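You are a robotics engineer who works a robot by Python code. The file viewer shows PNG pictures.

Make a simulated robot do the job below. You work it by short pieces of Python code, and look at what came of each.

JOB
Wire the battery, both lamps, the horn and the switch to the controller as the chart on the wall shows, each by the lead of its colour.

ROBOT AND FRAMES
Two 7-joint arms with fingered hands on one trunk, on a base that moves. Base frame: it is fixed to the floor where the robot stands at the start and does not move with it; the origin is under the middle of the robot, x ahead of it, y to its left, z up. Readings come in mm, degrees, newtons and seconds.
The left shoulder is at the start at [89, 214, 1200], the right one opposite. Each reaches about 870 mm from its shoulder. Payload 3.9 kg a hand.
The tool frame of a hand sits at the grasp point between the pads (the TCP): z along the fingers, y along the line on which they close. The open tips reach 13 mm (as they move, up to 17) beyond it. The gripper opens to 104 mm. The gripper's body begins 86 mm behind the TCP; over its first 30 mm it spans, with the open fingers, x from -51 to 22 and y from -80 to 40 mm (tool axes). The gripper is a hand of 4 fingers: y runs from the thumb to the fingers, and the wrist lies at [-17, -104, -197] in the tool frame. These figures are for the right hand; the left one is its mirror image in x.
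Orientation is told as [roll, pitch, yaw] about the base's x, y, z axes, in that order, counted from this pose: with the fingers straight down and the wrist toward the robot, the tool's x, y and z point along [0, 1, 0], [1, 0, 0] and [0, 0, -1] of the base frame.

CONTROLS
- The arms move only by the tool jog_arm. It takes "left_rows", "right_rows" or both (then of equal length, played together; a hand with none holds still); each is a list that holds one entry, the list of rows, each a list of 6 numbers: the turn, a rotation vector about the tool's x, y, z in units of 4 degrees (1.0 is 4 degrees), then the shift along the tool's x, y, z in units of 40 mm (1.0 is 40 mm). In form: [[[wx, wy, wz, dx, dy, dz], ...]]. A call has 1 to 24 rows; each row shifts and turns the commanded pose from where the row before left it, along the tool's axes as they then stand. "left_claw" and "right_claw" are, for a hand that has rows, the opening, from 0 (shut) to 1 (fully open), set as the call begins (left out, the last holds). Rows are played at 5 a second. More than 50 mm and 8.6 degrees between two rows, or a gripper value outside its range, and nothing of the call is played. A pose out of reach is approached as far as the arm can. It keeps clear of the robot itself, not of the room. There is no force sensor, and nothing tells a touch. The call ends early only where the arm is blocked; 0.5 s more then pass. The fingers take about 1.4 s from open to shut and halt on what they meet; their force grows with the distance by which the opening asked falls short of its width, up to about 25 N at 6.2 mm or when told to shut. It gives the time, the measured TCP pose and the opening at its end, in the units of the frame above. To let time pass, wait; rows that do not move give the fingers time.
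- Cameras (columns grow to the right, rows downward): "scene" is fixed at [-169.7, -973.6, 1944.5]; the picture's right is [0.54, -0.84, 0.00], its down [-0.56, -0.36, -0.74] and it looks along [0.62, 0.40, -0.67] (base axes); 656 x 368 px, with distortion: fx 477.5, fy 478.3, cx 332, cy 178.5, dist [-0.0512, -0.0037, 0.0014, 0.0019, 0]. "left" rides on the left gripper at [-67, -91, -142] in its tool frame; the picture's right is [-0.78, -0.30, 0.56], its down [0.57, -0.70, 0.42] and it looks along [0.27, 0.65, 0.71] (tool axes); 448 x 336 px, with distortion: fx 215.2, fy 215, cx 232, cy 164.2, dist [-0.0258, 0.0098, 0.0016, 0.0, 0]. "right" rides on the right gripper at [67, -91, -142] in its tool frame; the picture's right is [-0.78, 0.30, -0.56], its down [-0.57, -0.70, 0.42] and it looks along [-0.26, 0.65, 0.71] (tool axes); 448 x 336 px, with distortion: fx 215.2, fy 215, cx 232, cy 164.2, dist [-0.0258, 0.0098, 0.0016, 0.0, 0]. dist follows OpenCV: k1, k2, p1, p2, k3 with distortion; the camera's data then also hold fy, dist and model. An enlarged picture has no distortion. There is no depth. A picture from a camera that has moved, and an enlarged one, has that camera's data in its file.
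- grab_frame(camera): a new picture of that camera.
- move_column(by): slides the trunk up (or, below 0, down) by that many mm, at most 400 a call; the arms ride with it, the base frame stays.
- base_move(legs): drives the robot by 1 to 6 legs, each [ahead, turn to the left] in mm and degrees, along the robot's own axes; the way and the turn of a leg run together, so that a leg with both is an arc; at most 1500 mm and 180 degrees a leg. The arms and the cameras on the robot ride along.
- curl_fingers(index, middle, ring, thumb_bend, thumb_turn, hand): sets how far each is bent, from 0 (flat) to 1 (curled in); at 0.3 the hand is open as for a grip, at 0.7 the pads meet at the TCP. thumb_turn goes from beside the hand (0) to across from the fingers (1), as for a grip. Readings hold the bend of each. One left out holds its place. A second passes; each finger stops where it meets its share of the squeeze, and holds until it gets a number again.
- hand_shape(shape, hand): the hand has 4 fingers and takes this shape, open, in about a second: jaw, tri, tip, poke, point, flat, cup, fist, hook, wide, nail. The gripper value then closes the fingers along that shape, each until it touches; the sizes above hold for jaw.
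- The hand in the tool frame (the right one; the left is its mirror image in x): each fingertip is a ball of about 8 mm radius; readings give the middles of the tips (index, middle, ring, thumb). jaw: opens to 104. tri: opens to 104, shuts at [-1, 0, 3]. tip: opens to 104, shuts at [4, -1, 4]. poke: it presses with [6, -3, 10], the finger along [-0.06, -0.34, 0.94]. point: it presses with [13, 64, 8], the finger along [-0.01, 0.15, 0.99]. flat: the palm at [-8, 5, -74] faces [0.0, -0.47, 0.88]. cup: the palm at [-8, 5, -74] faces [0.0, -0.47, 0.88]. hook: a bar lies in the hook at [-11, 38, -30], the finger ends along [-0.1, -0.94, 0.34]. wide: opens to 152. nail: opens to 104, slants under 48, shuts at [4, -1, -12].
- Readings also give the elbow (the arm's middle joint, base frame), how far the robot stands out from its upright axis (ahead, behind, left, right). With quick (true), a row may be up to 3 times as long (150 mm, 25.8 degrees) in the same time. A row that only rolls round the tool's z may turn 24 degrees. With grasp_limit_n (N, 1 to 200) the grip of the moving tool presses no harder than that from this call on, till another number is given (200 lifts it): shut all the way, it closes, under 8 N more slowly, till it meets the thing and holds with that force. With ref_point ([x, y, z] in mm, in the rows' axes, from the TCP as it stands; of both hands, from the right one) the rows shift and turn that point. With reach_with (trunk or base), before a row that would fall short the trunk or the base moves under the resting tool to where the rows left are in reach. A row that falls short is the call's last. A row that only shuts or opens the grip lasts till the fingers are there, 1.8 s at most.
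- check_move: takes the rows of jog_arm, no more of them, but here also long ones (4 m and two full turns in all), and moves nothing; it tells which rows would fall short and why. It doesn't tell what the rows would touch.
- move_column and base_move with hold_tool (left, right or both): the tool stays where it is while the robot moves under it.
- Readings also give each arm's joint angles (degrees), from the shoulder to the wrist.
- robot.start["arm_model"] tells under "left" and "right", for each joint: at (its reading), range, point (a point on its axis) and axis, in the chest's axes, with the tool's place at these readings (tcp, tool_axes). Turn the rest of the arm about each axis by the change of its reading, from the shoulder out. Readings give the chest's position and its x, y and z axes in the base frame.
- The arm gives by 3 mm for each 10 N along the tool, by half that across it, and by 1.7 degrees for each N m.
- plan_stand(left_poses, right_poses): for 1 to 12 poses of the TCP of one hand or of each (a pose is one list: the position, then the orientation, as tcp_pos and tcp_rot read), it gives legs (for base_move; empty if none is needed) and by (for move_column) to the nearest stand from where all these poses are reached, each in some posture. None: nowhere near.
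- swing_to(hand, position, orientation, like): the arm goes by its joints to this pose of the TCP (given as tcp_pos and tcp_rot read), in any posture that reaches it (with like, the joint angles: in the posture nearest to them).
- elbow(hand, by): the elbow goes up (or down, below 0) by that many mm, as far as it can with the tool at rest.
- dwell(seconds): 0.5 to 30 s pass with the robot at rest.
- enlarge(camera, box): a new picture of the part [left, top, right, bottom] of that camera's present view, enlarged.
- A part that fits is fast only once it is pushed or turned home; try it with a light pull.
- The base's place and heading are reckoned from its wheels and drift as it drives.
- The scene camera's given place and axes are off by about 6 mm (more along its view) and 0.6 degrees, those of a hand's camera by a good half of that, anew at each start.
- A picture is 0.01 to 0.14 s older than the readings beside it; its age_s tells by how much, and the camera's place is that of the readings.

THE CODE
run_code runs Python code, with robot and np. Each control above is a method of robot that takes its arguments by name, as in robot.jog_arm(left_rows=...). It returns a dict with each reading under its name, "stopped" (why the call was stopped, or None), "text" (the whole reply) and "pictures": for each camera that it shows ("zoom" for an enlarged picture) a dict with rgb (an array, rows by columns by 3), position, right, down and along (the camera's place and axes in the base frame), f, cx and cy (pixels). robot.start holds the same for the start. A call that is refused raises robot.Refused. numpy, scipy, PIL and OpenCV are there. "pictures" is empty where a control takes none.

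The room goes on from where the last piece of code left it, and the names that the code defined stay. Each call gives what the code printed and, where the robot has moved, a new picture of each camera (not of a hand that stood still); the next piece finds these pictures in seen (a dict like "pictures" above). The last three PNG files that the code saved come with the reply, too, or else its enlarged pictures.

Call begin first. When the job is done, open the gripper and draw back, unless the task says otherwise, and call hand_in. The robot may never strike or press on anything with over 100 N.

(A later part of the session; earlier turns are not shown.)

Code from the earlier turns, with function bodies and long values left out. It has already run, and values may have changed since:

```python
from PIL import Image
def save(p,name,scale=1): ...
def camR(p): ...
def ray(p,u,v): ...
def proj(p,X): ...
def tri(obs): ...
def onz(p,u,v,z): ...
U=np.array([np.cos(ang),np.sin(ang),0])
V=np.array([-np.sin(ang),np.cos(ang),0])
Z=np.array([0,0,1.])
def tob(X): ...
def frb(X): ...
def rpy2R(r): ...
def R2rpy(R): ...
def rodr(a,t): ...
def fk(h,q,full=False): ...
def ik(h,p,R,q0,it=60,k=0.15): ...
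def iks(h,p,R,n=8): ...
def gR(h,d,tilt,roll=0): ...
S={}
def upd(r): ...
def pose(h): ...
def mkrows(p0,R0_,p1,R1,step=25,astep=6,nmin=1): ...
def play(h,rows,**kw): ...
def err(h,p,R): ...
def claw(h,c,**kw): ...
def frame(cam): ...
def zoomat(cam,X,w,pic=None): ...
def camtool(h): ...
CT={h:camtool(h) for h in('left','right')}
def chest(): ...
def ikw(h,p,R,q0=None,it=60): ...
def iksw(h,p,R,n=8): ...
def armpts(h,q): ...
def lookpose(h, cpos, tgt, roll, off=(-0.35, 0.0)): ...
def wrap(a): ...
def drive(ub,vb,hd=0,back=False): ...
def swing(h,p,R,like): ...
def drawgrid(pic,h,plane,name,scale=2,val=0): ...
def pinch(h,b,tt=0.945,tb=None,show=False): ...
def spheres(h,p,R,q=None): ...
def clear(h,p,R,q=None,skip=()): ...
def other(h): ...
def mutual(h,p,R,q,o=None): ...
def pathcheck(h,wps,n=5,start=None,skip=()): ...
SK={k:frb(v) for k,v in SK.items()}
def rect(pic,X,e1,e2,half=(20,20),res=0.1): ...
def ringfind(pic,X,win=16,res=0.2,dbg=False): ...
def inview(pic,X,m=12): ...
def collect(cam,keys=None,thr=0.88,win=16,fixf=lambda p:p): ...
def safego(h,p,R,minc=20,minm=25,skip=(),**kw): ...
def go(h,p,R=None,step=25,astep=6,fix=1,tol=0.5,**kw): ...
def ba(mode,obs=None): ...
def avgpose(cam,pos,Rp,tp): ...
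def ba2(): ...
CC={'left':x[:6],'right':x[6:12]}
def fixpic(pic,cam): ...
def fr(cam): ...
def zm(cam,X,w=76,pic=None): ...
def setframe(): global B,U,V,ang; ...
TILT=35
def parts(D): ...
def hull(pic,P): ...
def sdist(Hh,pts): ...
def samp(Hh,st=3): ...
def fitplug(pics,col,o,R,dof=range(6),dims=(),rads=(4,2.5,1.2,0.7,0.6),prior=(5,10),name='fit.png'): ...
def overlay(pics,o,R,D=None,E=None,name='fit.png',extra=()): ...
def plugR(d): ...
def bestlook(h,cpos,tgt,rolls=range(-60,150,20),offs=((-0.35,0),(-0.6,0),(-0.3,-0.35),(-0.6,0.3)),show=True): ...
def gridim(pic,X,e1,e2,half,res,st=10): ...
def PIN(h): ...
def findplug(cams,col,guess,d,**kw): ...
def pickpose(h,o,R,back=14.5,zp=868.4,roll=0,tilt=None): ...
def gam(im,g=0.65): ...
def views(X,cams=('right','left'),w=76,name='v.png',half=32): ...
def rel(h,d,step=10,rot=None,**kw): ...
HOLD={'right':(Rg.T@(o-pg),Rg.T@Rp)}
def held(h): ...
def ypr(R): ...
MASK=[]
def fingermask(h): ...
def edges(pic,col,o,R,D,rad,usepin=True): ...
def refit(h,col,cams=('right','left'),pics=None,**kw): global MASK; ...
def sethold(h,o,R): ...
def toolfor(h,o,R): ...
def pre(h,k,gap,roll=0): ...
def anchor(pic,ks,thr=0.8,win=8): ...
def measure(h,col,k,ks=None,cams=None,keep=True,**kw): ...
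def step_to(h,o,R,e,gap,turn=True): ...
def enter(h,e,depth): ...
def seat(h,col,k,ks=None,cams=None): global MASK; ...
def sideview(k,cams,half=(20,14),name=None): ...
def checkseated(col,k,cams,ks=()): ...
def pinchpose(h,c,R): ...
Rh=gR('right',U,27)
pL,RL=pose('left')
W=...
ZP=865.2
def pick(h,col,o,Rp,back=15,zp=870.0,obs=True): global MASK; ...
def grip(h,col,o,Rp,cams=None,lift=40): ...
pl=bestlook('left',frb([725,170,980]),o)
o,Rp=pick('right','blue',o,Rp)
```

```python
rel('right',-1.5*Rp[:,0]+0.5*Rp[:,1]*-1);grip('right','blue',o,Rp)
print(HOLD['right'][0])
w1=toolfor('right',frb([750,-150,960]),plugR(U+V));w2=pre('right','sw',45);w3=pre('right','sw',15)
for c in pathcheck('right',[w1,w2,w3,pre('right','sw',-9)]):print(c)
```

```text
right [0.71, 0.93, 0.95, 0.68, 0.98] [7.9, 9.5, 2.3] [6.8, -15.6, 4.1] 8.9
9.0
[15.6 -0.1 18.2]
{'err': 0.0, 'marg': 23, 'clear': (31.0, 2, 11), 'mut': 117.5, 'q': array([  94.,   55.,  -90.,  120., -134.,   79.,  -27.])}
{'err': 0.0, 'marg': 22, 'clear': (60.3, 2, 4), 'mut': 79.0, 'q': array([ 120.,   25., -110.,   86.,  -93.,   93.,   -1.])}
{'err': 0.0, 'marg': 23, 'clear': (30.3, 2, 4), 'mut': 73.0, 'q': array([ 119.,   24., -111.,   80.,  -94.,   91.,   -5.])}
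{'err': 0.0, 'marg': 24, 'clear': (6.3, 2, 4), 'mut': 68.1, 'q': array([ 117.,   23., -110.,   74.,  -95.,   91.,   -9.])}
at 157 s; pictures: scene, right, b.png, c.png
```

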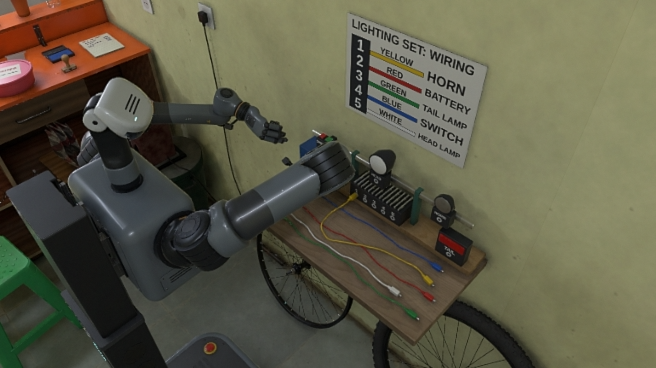

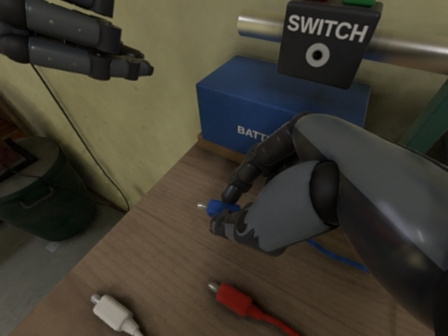

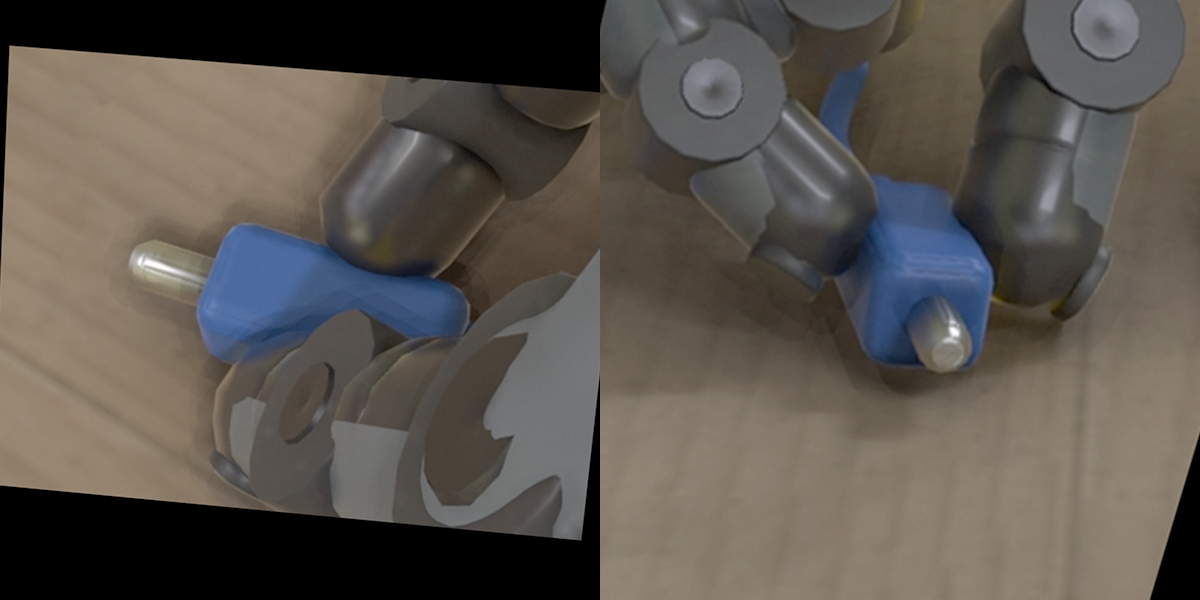

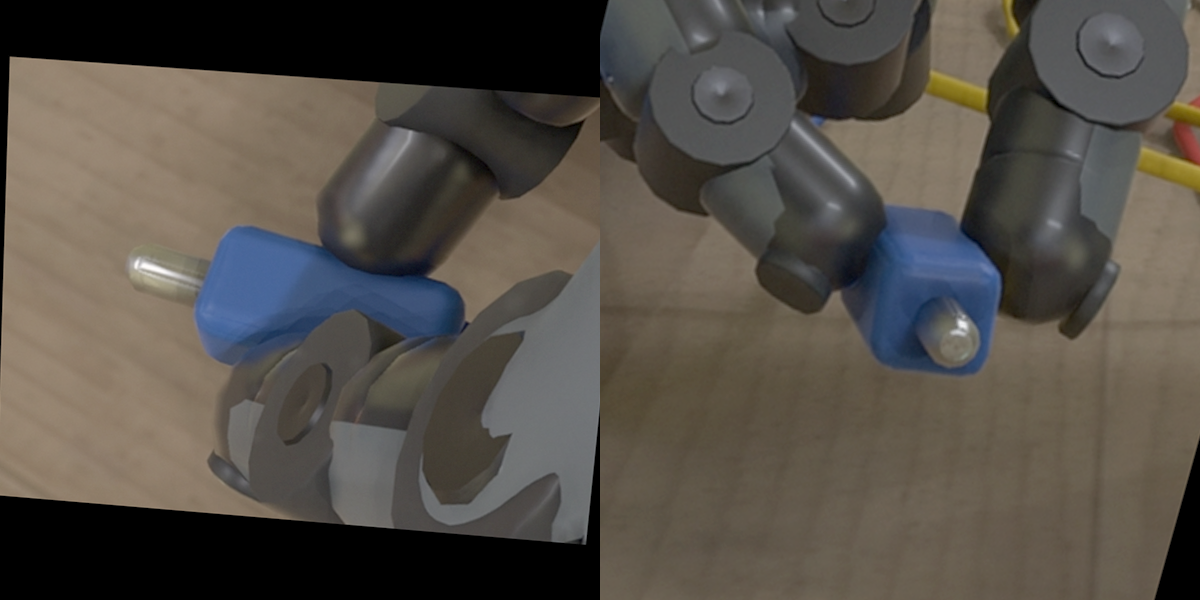

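```python
def holdfromtips(h):
    ft=np.array(S[h+'_fingertips']);t,Rr=HOLD[h];t=t.copy();t[1]=(ft[0,1]+ft[3,1])/2+0.5;HOLD[h]=(t,Rr)
holdfromtips('right')
w1=toolfor('right',frb([750,-150,960]),plugR(U+V));w2=pre('right','sw',45);w3=pre('right','sw',15)
pl=bestlook('left',frb([690,215,1030]),SK['sw']);print(safego('left',*pl))
print(pathcheck('right',[w1,w2,w3,pre('right','sw',-9)]))
for w in (w1,w2): go('right',*w,step=20,fix=0)
go('right',*w3,step=15,fix=0);print(S['right_joint angles'],S['right_finger_gap'])
o2,R2,e=measure('right','blue','sw',rads=(4,2.5,1.5,1,0.7,0.5))
```

```text
look left (80, (-0.3, -0.35), 92.4, 227.6, 48, 23)
True
[{'err': 0.0, 'marg': 24, 'clear': (30.4, 2, 11), 'mut': 216.7, 'q': array([  94.,   55.,  -90.,  120., -134.,   79.,  -28.])}, {'err': 0.0, 'marg': 22, 'clear': (60.3, 2, 4), 'mut': 133.0, 'q': array([ 120.,   26., -110.,   86.,  -93.,   93.,   -1.])}, {'err': 0.0, 'marg': 23, 'clear': (30.3, 2, 4), 'mut': 116.0, 'q': array([ 119.,   24., -111.,   80.,  -94.,   91.,   -5.])}, {'err': 0.0, 'marg': 24, 'clear': (6.3, 2, 4), 'mut': 105.0, 'q': array([ 117.,   23., -110.,   74.,  -96.,   91.,   -9.])}]
[107.7, 27.4, -96.9, 80.4, -107.1, 100.7, -6.7] 8.9
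right anchor [-0.2 -0.4  0.1] left anchor [-0.1 -0.1  1.1] front [ 812.7 -147.  1007.6] shift [-2.   0.2  1.8] ypr [ 3.1 -1.6 -8.2] {'n': [(17, 64), (36, 37)], 'med': 0.17, 'inl': 0.94}
TIP-socket (u,v,z) [-15.4    0.57   2.88] gap 8.9
at 165 s; pictures: scene, right, left, fit.png
```

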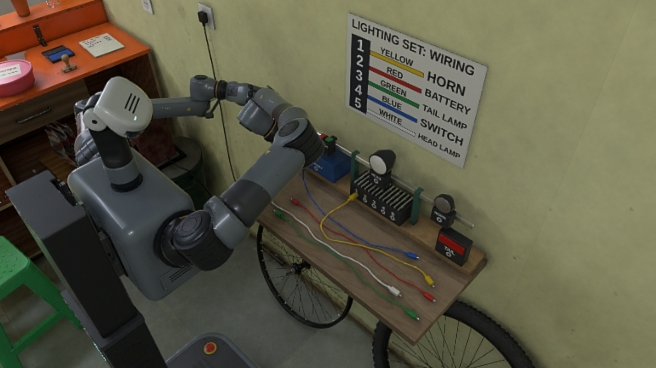

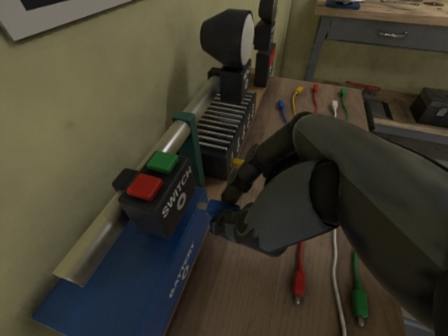

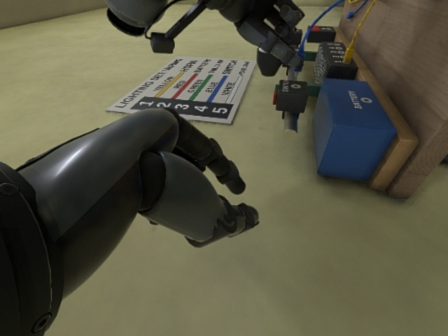

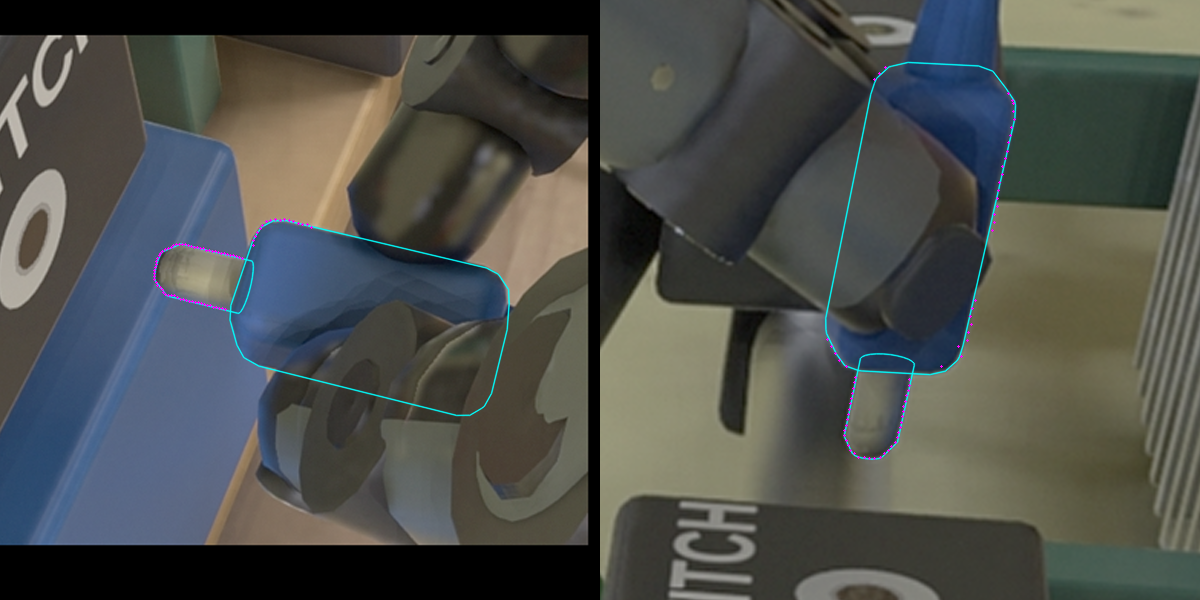

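```python
def align(h,col,k,o2,R2,e,ks=None,cams=None):
    step_to(h,o2,R2,e,8);o2,R2,e=measure(h,col,k,ks,cams)
    for i in range(3):
        step_to(h,o2,R2,e,4.5,turn=(i==0));o2,R2,e=measure(h,col,k,ks,cams)
        if np.hypot(e[1],e[2])<1.2: break
    return o2,R2,e
o2,R2,e=align('right','blue','sw',o2,R2,e)
```

```text
right anchor [ 0.2 -0.9  0.6] left anchor [-0.1 -0.1  1.2] front [ 820.9 -147.  1005.1] shift [ 0.5 -0.9  1.2] ypr [  0.    0.3 -10.4] {'n': [(14, 64), (34, 23)], 'med': 0.26, 'inl': 0.92}
TIP-socket (u,v,z) [-7.2   0.01  0.12] gap 8.9
right anchor [-0.2  0.5 -0.3] left anchor [-0.1 -0.1  1.1] front [ 823.6 -147.6 1004.7] shift [ 0.5  0.3 -0.1] ypr [  0.3   0.5 -12.1] {'n': [(12, 63), (32, 30)], 'med': 0.25, 'inl': 0.93}
TIP-socket (u,v,z) [-4.45 -0.51 -0.33] gap 8.9
at 166 s; pictures: scene, right, fit.png
```

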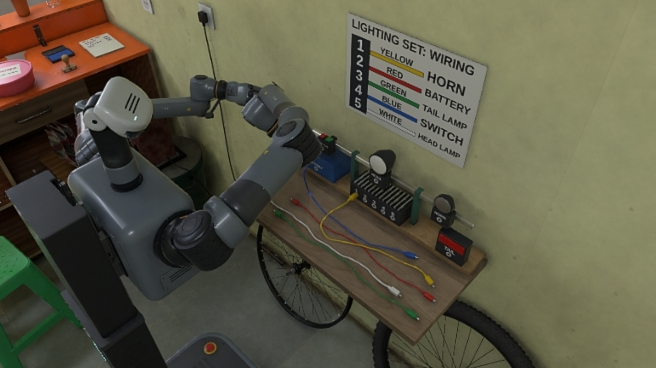

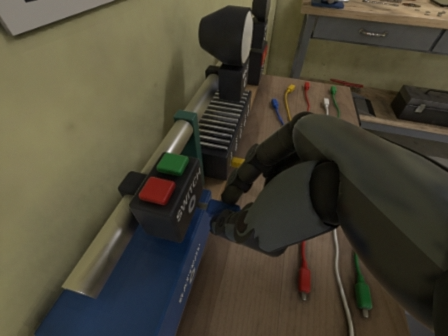

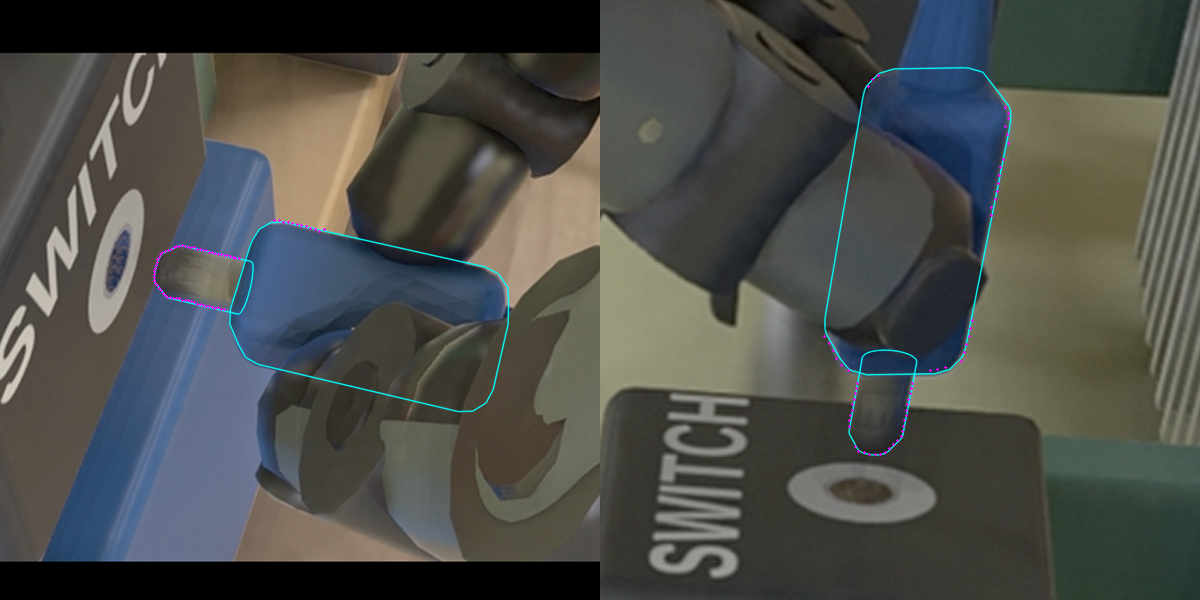

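```python
p_0=pose('right')[0];e0=e.copy();enter('right',e,6);print(tob(pose('right')[0]-p_0))
o2,R2,e=measure('right','blue','sw',keep=False)
```

```text
[8.7 1.5 2.1]
no anchor
right anchor None left anchor [-0.3 -0.1  0.4] front [ 832.6 -151.9 1005. ] shift [ 0.3 -5.3 -2.9] ypr [ -1.7   2.5 -14.7] {'n': [(10, 28), (34, 29)], 'med': 0.3, 'inl': 0.81}
TIP-socket (u,v,z) [ 4.51 -5.1  -0.36] gap 8.8
at 169 s; pictures: scene, right, fit.png
```

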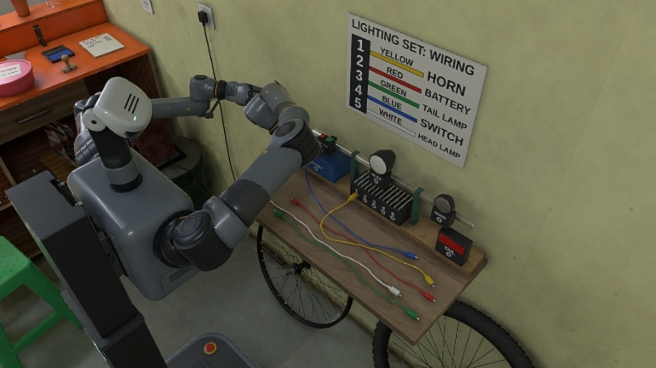

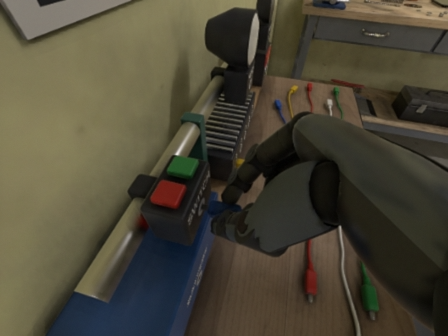

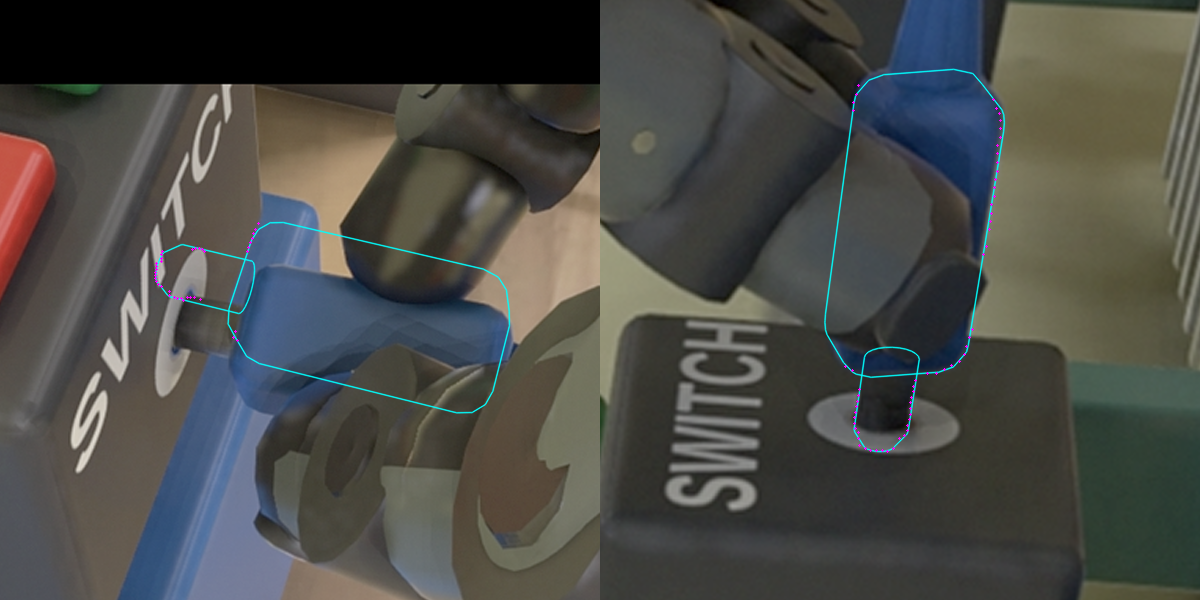

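```python
def home(h,k,d=9,extra=3,cams=None):
    cams=cams or (h,other(h))
    p_1=pose(h)[0];rel(h,d*U,step=1.5);print('push',tob(pose(h)[0]-p_1));i1=sideview(k,cams)
    p_1=pose(h)[0];rel(h,extra*U,step=1.5);print('extra',tob(pose(h)[0]-p_1));i2=sideview(k,cams)
    Image.fromarray(np.vstack([i1,i2])).save('a.png')
home('right','sw',9,2.5)
```

```text
push [3.7 0.9 0.9]
extra [ 1.2 -1.3  1.2]
at 171 s; pictures: scene, right, a.png
```

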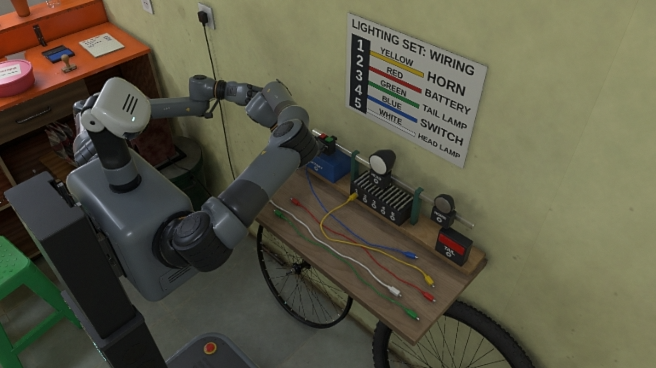

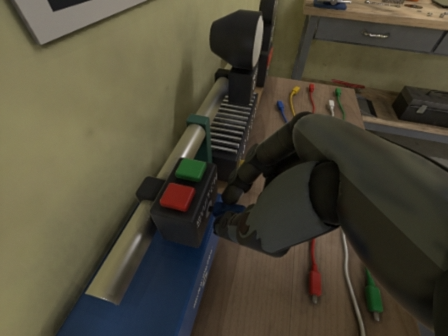

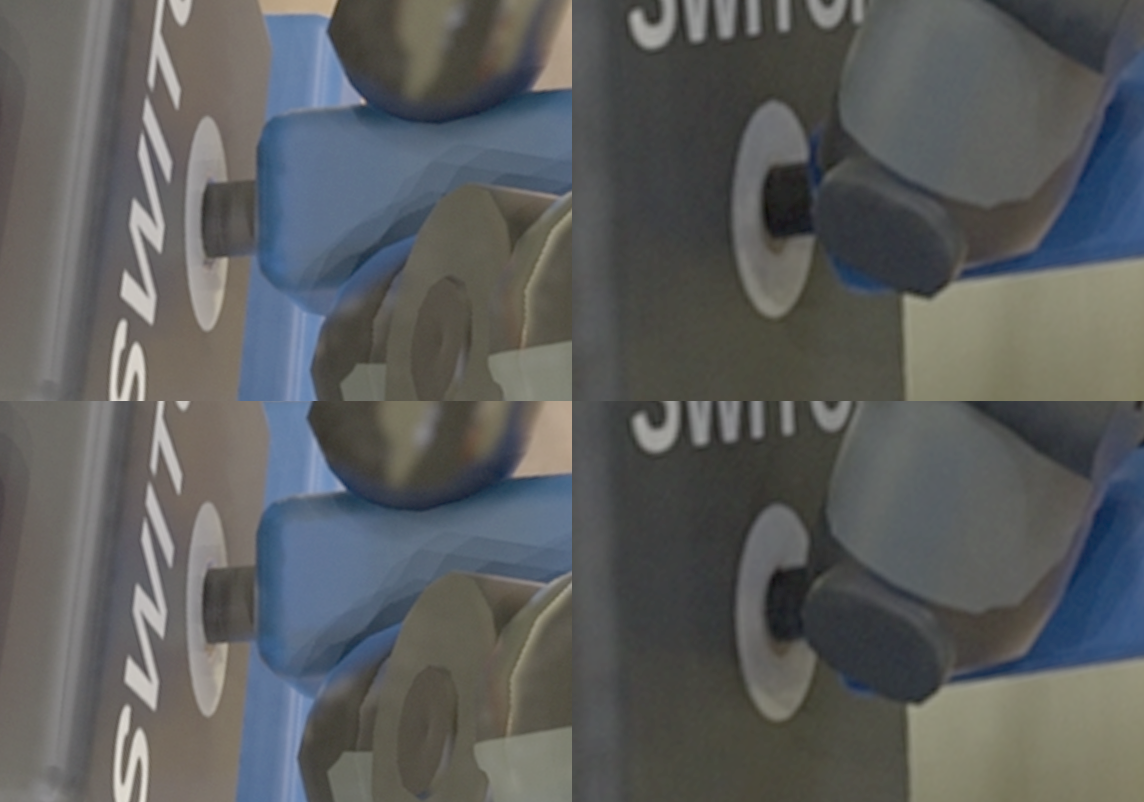

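```python
print(tob(pose('right')[0]-p_0),S['right_fingertips'],S['right_finger_gap'])
p_1=pose('right')[0];rel('right',-5*U-2*Z,step=1.5);print(tob(pose('right')[0]-p_1),tob(pose('right')[0]-p_0))
sideview('sw',('right','left'),half=(32,22),name='a.png');
```

```text
[13.5  1.1  4.2] [[8.0, 9.1, 1.8], [-11.3, -3.6, -45.0], [-29.7, -7.2, -53.6], [2.3, -13.5, 4.8]] 8.5
[-0.6  0.2 -1.3] [12.9  1.2  2.9]
at 172 s; pictures: scene, a.png
```

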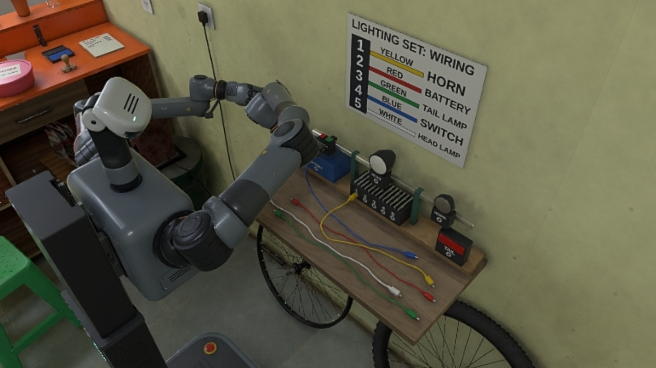

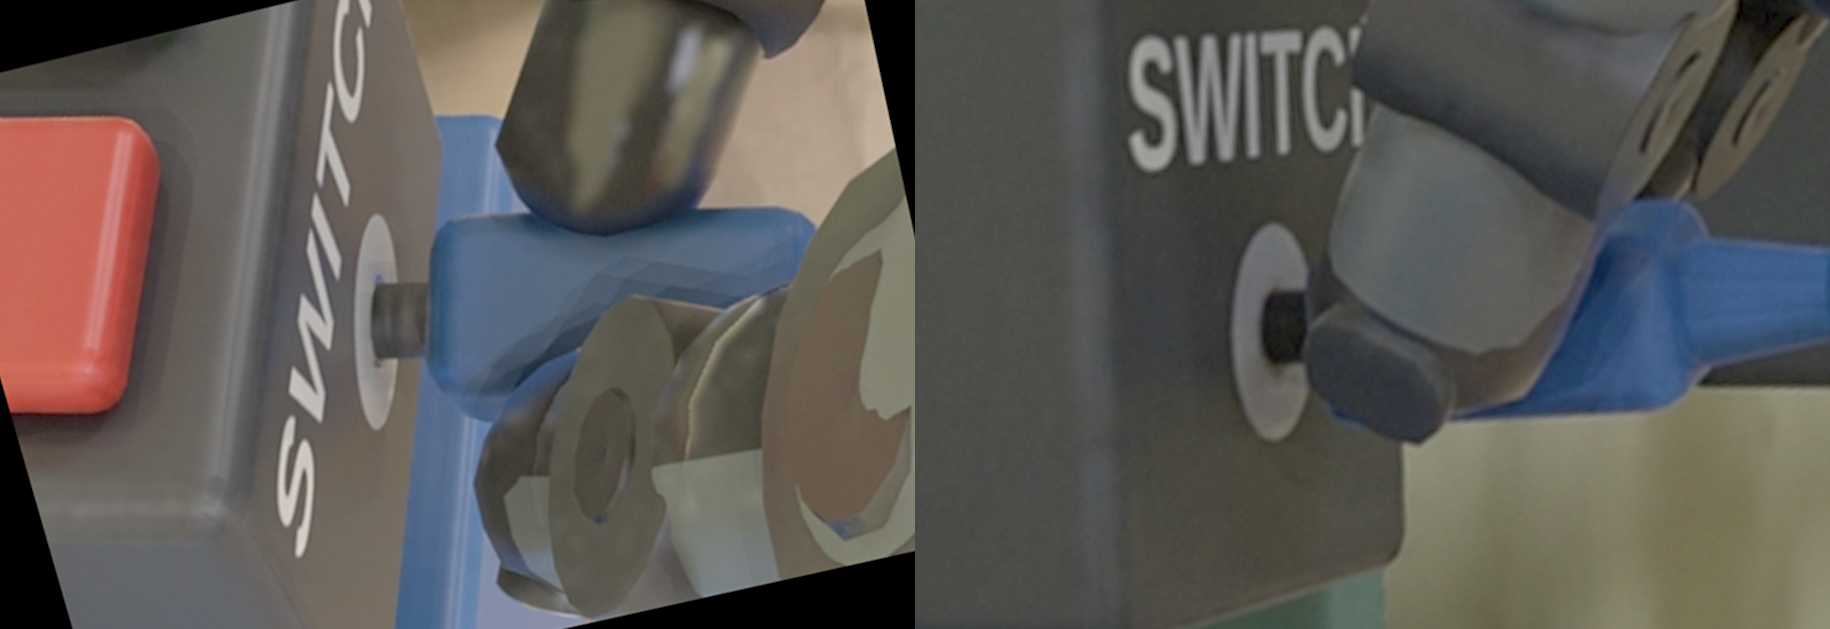

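```python
rel('right',-3.5*U,step=1.5);print(tob(pose('right')[0]-p_0))
pinch('right',0.64,show=True);i1=sideview('sw',('right','left'),half=(32,20))
def pinchpt(h):
    p,R=pose(h);ft=np.array(S[h+'_fingertips']);return p+R@((ft[0]+ft[3])/2)
print('pinch rel socket',tob(pinchpt('right')-SK['sw']))
Image.fromarray(i1).save('a.png')
```

```text
[13.   0.5  1.9]
right [0.64, 0.93, 0.95, 0.64, 0.97] [7.9, 15.4, 4.3] [5.7, -17.2, 2.6] 18.3
pinch rel socket [-13.4   0.3   3.9]
at 174 s; pictures: scene, right, a.png
```

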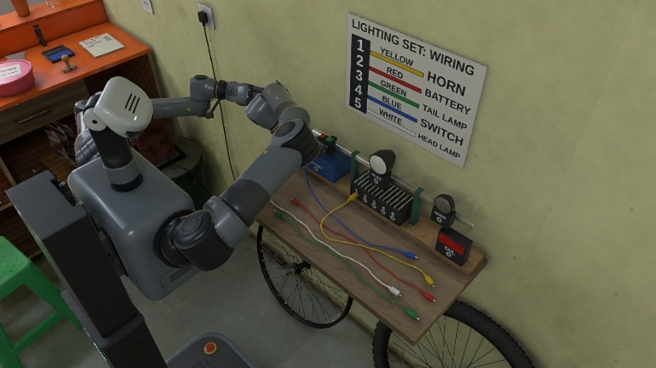

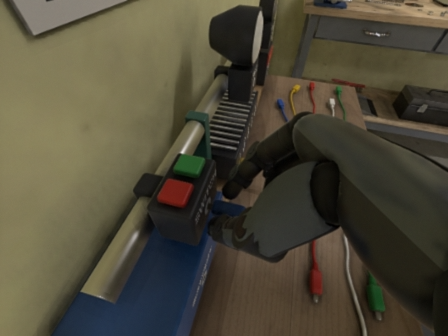

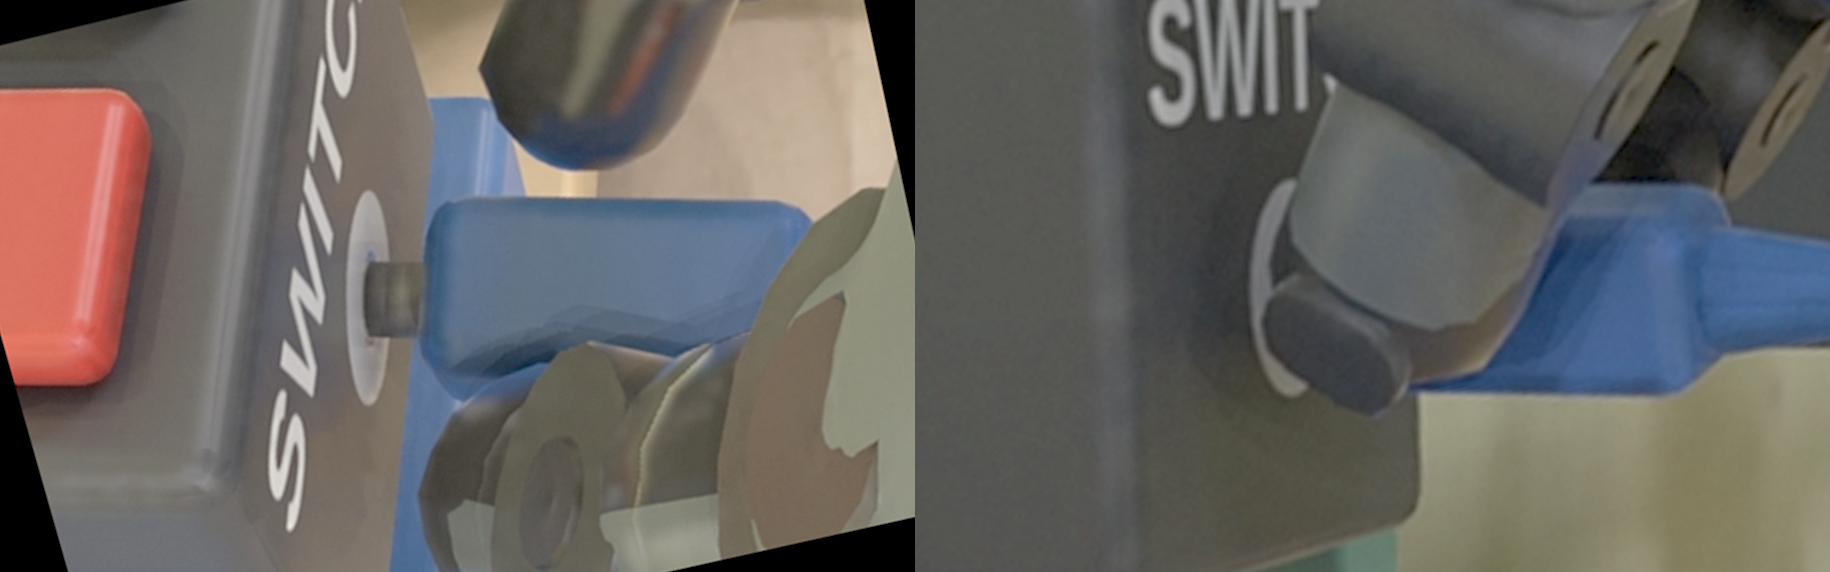

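```python
rel('right',-9.5*U-3.7*Z,step=3);print('pinch rel socket',tob(pinchpt('right')-SK['sw']))
pinch('right',0.8,show=True);print('pinch rel socket',tob(pinchpt('right')-SK['sw']))
i1=sideview('sw',('right','left'),half=(30,14))
p_1=pose('right')[0];rel('right',7.5*U-1.0*Z,step=1.5);print(tob(pose('right')[0]-p_1),S['right_fingertips'])
i2=sideview('sw',('right','left'),half=(30,14));Image.fromarray(np.vstack([i1,i2])).save('a.png')
```

```text
pinch rel socket [-23.4  -0.5   1.9]
right [0.6, 0.93, 0.95, 0.69, 0.98] [8.5, 20.6, 5.2] [8.8, -1.6, -0.9] 8.6
pinch rel socket [-24.2  -5.7   1.7]
[ 2.5 -0.7  1.3] [[9.0, 20.5, 5.6], [-11.3, -3.6, -45.0], [-29.7, -7.2, -53.6], [7.0, -0.8, -1.4]]
at 178 s; pictures: scene, right, a.png
```

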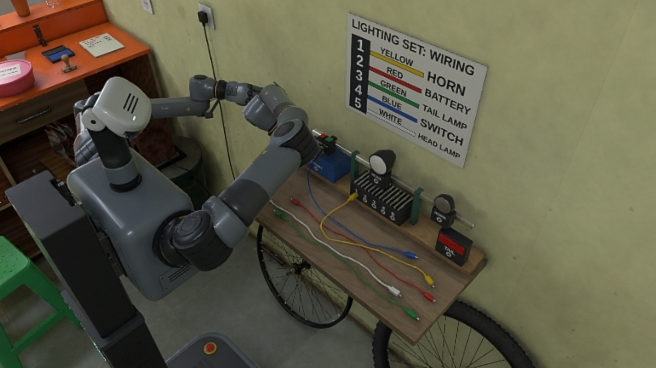

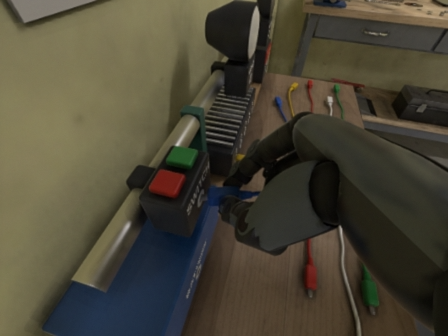

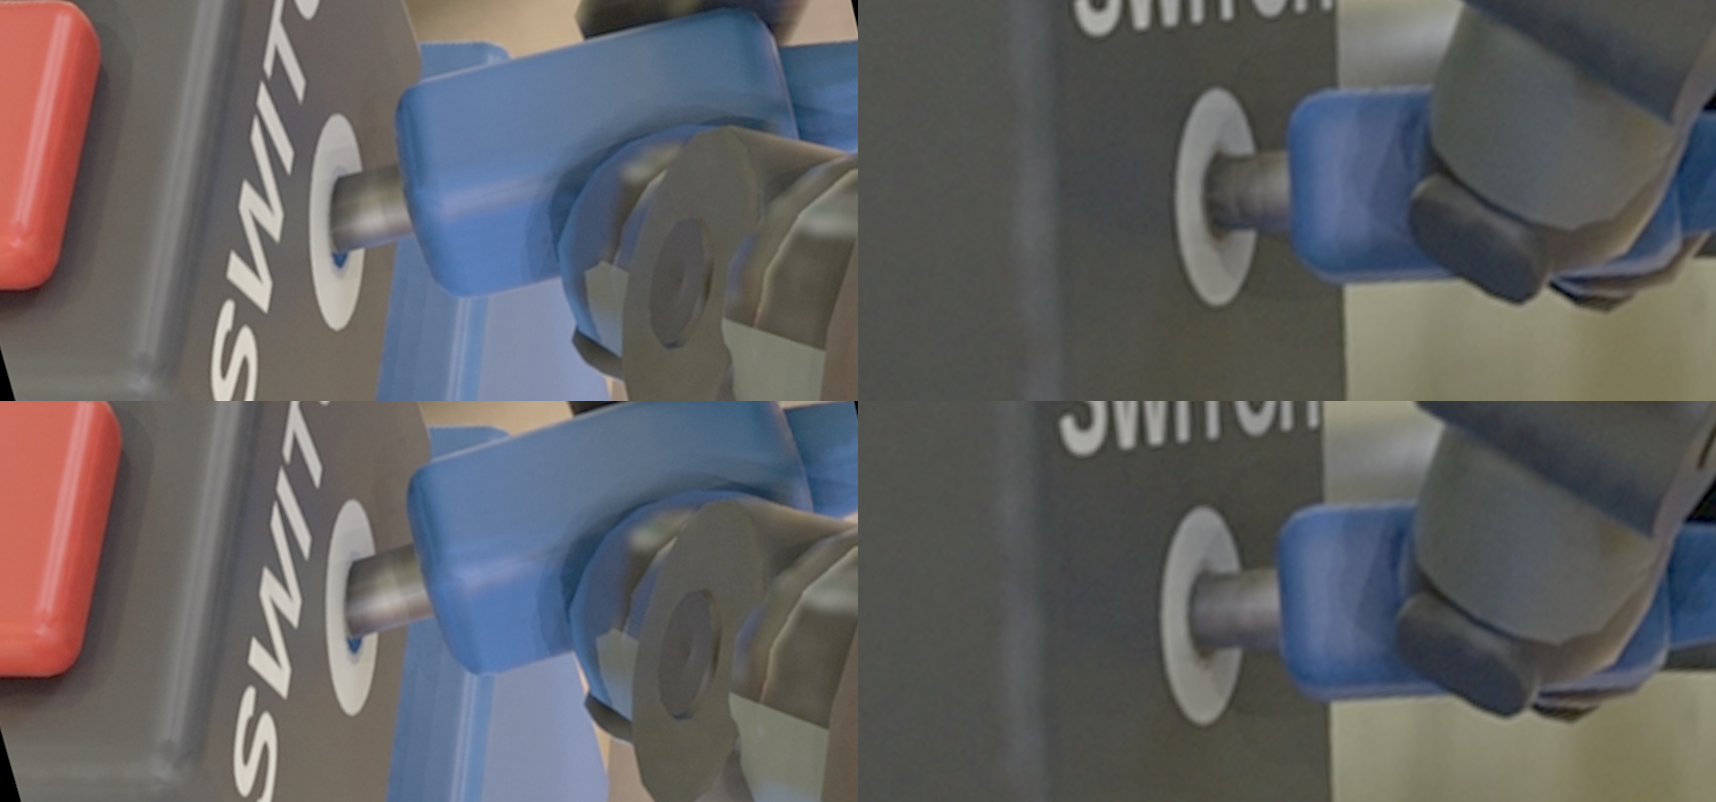

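```python
rel('right',-5*U+0.5*Z,step=2);rel('right',8*V-1.0*U,step=1.5);print('pinch rel socket',tob(pinchpt('right')-SK['sw']),S['right_fingertips'],S['right_bend'])
sideview('sw',('right','left'),half=(32,20),name='a.png');
```

```text
pinch rel socket [-24.6  -5.4   1.9] [[8.7, 23.0, 5.2], [-11.3, -3.6, -45.0], [-29.7, -7.2, -53.6], [7.2, 1.2, -3.1]] [0.57, 0.93, 0.95, 0.69, 0.98]
at 181 s; pictures: scene, right, a.png
```

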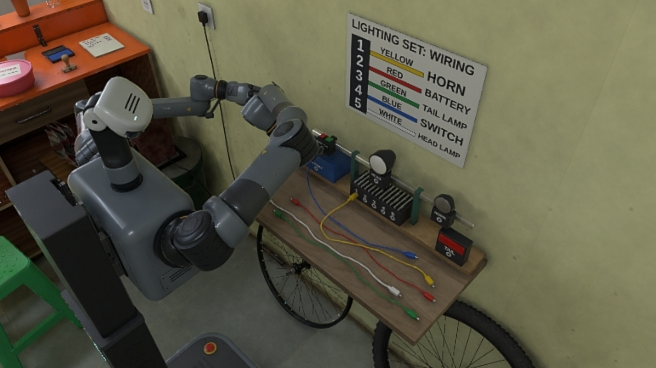

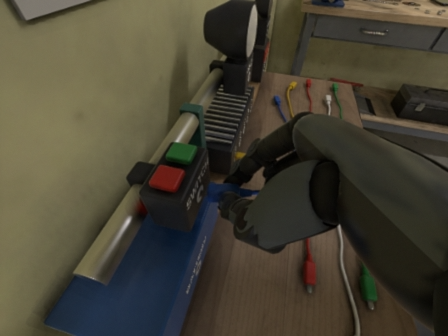

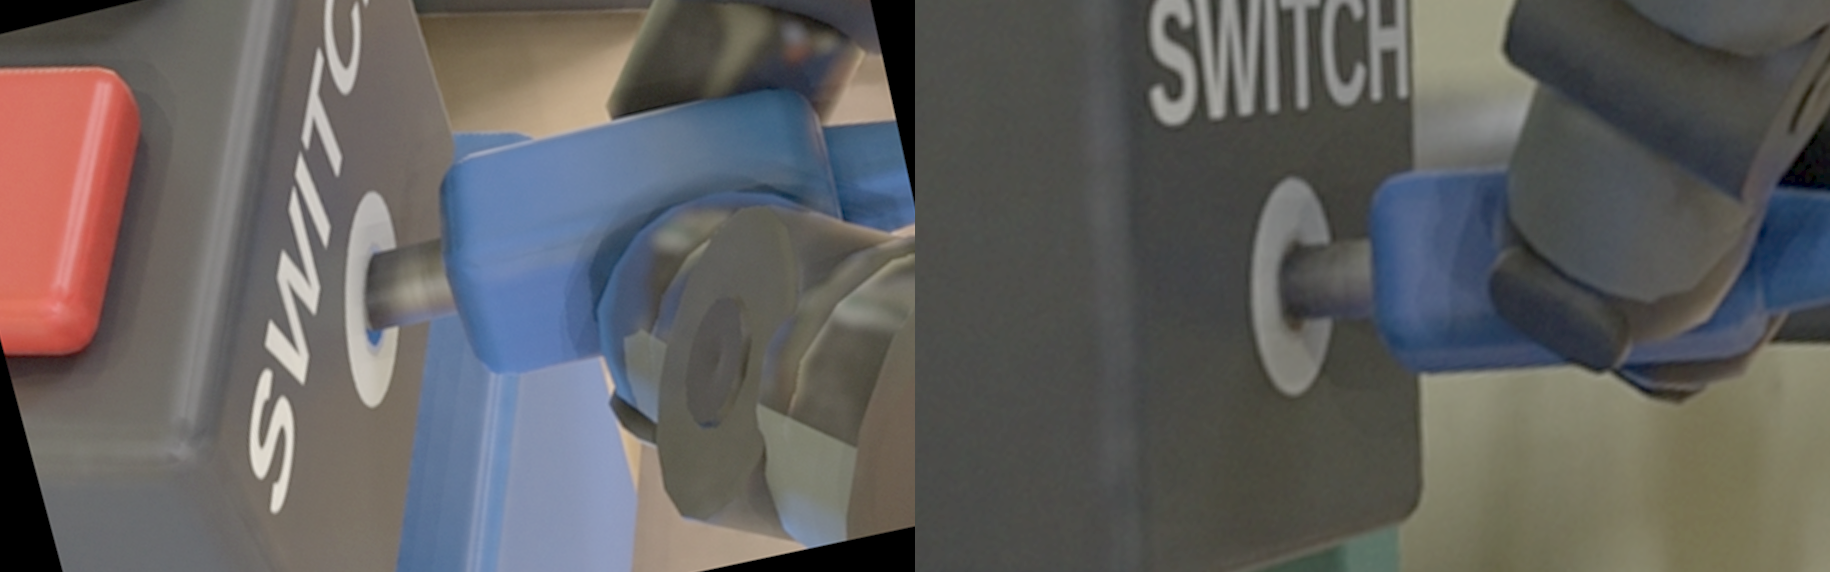

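```python
def pivot(h,c,dR,d=np.zeros(3),astep=2):
    p,R=pose(h);return play(h,mkrows(p,R,c+dR@(p-c)+d,dR@R,3,astep))
pivot('right',SK['sw']+1*U,rodr(Z,np.radians(-12)),-0.7*Z)
print('pinch rel socket',tob(pinchpt('right')-SK['sw']),S['right_fingertips'],S['right_bend'])
sideview('sw',('right','left'),half=(32,20),name='a.png');
```

```text
pinch rel socket [-24.1  -1.    1. ] [[8.7, 23.0, 5.2], [-11.3, -3.6, -45.0], [-29.7, -7.2, -53.6], [9.0, 2.9, -2.5]] [0.57, 0.93, 0.95, 0.69, 0.97]
at 183 s; pictures: scene, right, a.png
```

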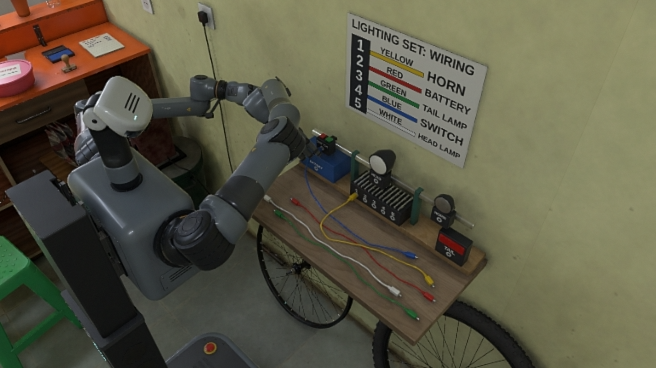

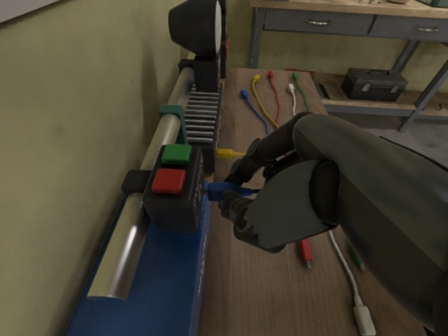

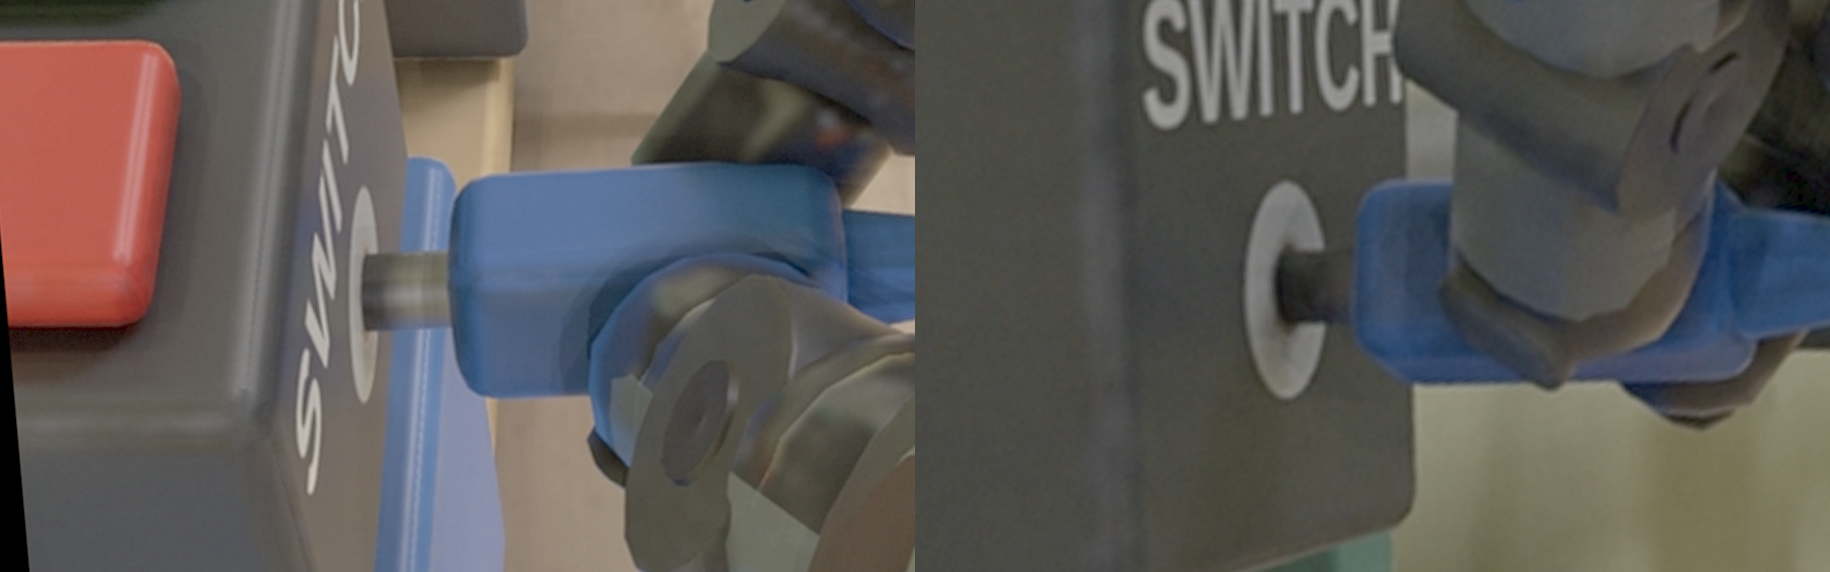

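```python
ims=[];p_1=pose('right')[0]
for d in (3.5*U+0.5*V-0.4*Z,3.5*U-0.7*Z):
    rel('right',d,step=1.2);print(tob(pose('right')[0]-p_1),'pinch',tob(pinchpt('right')-SK['sw']),S['right_fingertips'][::3]);ims.append(sideview('sw',('right','left'),half=(30,14)))
Image.fromarray(np.vstack(ims)).save('a.png')
```

```text
[1.1 1.  0.4] pinch [-23.9  -0.3   1.4] [[8.3, 24.3, 5.2], [8.1, 2.7, -3.2]]
[1.9 0.5 1.1] pinch [-23.   -2.    2.7] [[9.3, 24.7, 5.7], [8.5, 4.4, -4.3]]
at 184 s; pictures: scene, right, a.png
```

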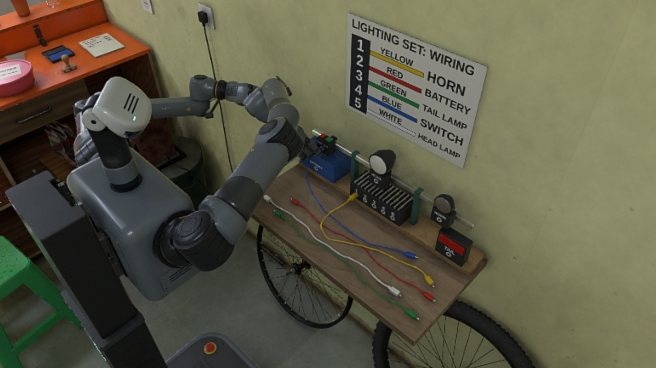

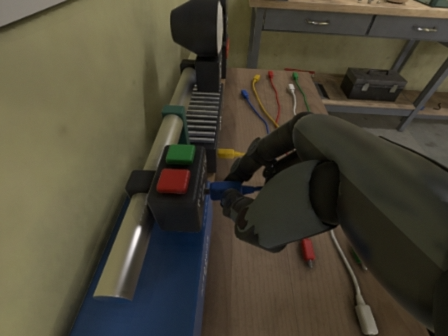

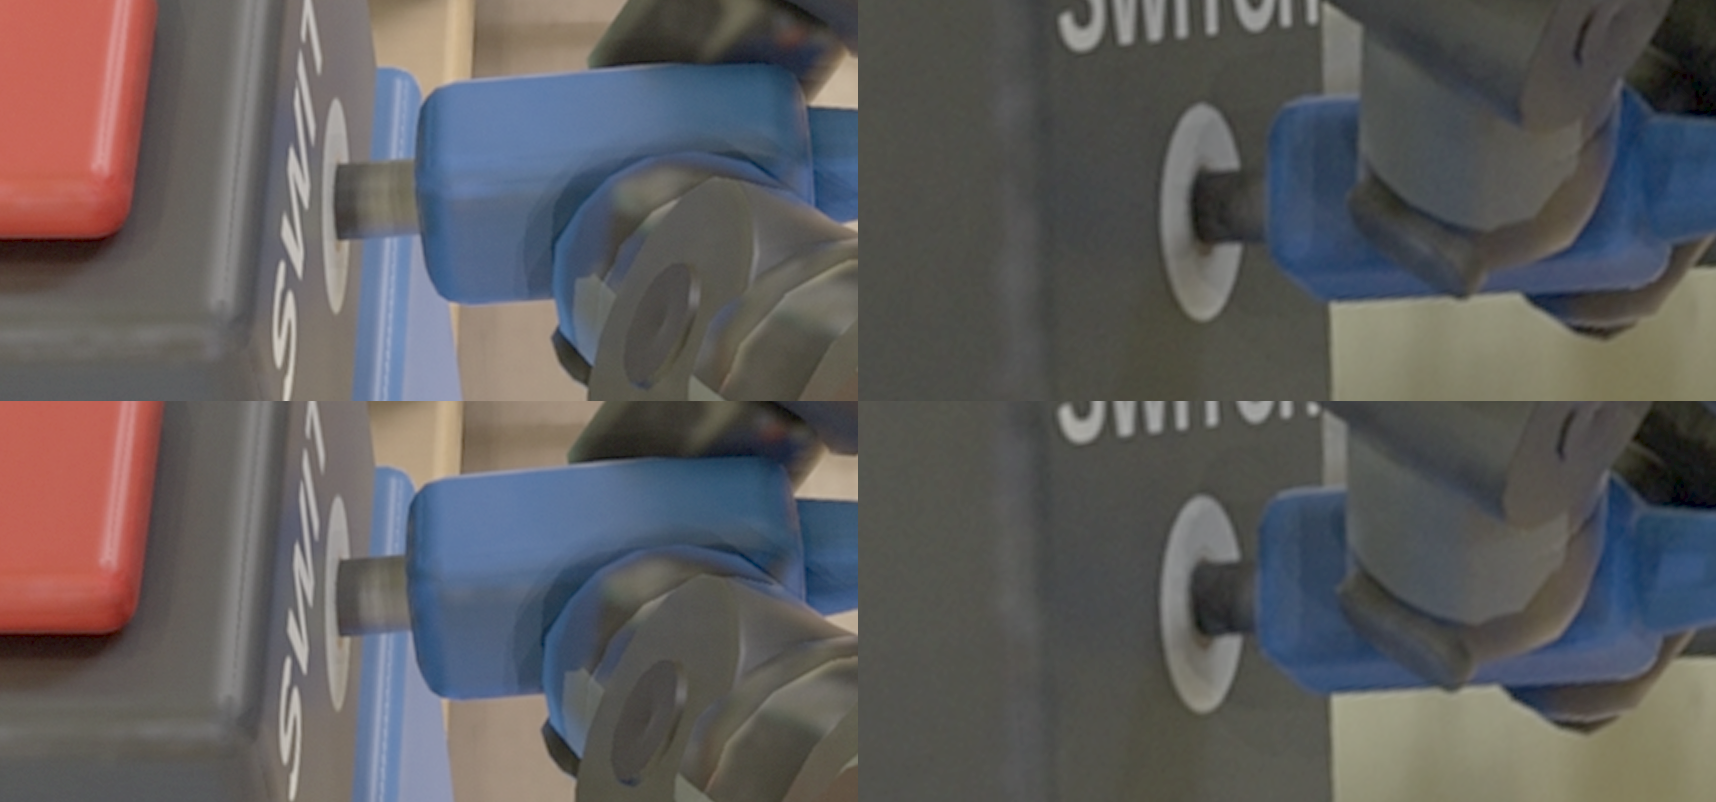

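```python
ims=[]
for d in (1.3*V-2.0*Z,2*U-0.9*Z):
    rel('right',d,step=1.0);print(tob(pose('right')[0]-p_1),'pinch',tob(pinchpt('right')-SK['sw']),S['right_fingertips'][::3]);ims.append(sideview('sw',('right','left'),half=(30,14)))
Image.fromarray(np.vstack(ims)).save('a.png')
```

```text
[ 2.3  2.  -1.2] pinch [-22.7  -0.5   0.4] [[9.3, 24.7, 5.7], [8.5, 4.4, -4.3]]
[ 2.8  2.4 -1.7] pinch [-22.7   0.2   0.1] [[9.3, 24.7, 5.7], [7.7, 4.1, -5.2]]
at 186 s; pictures: scene, a.png
```

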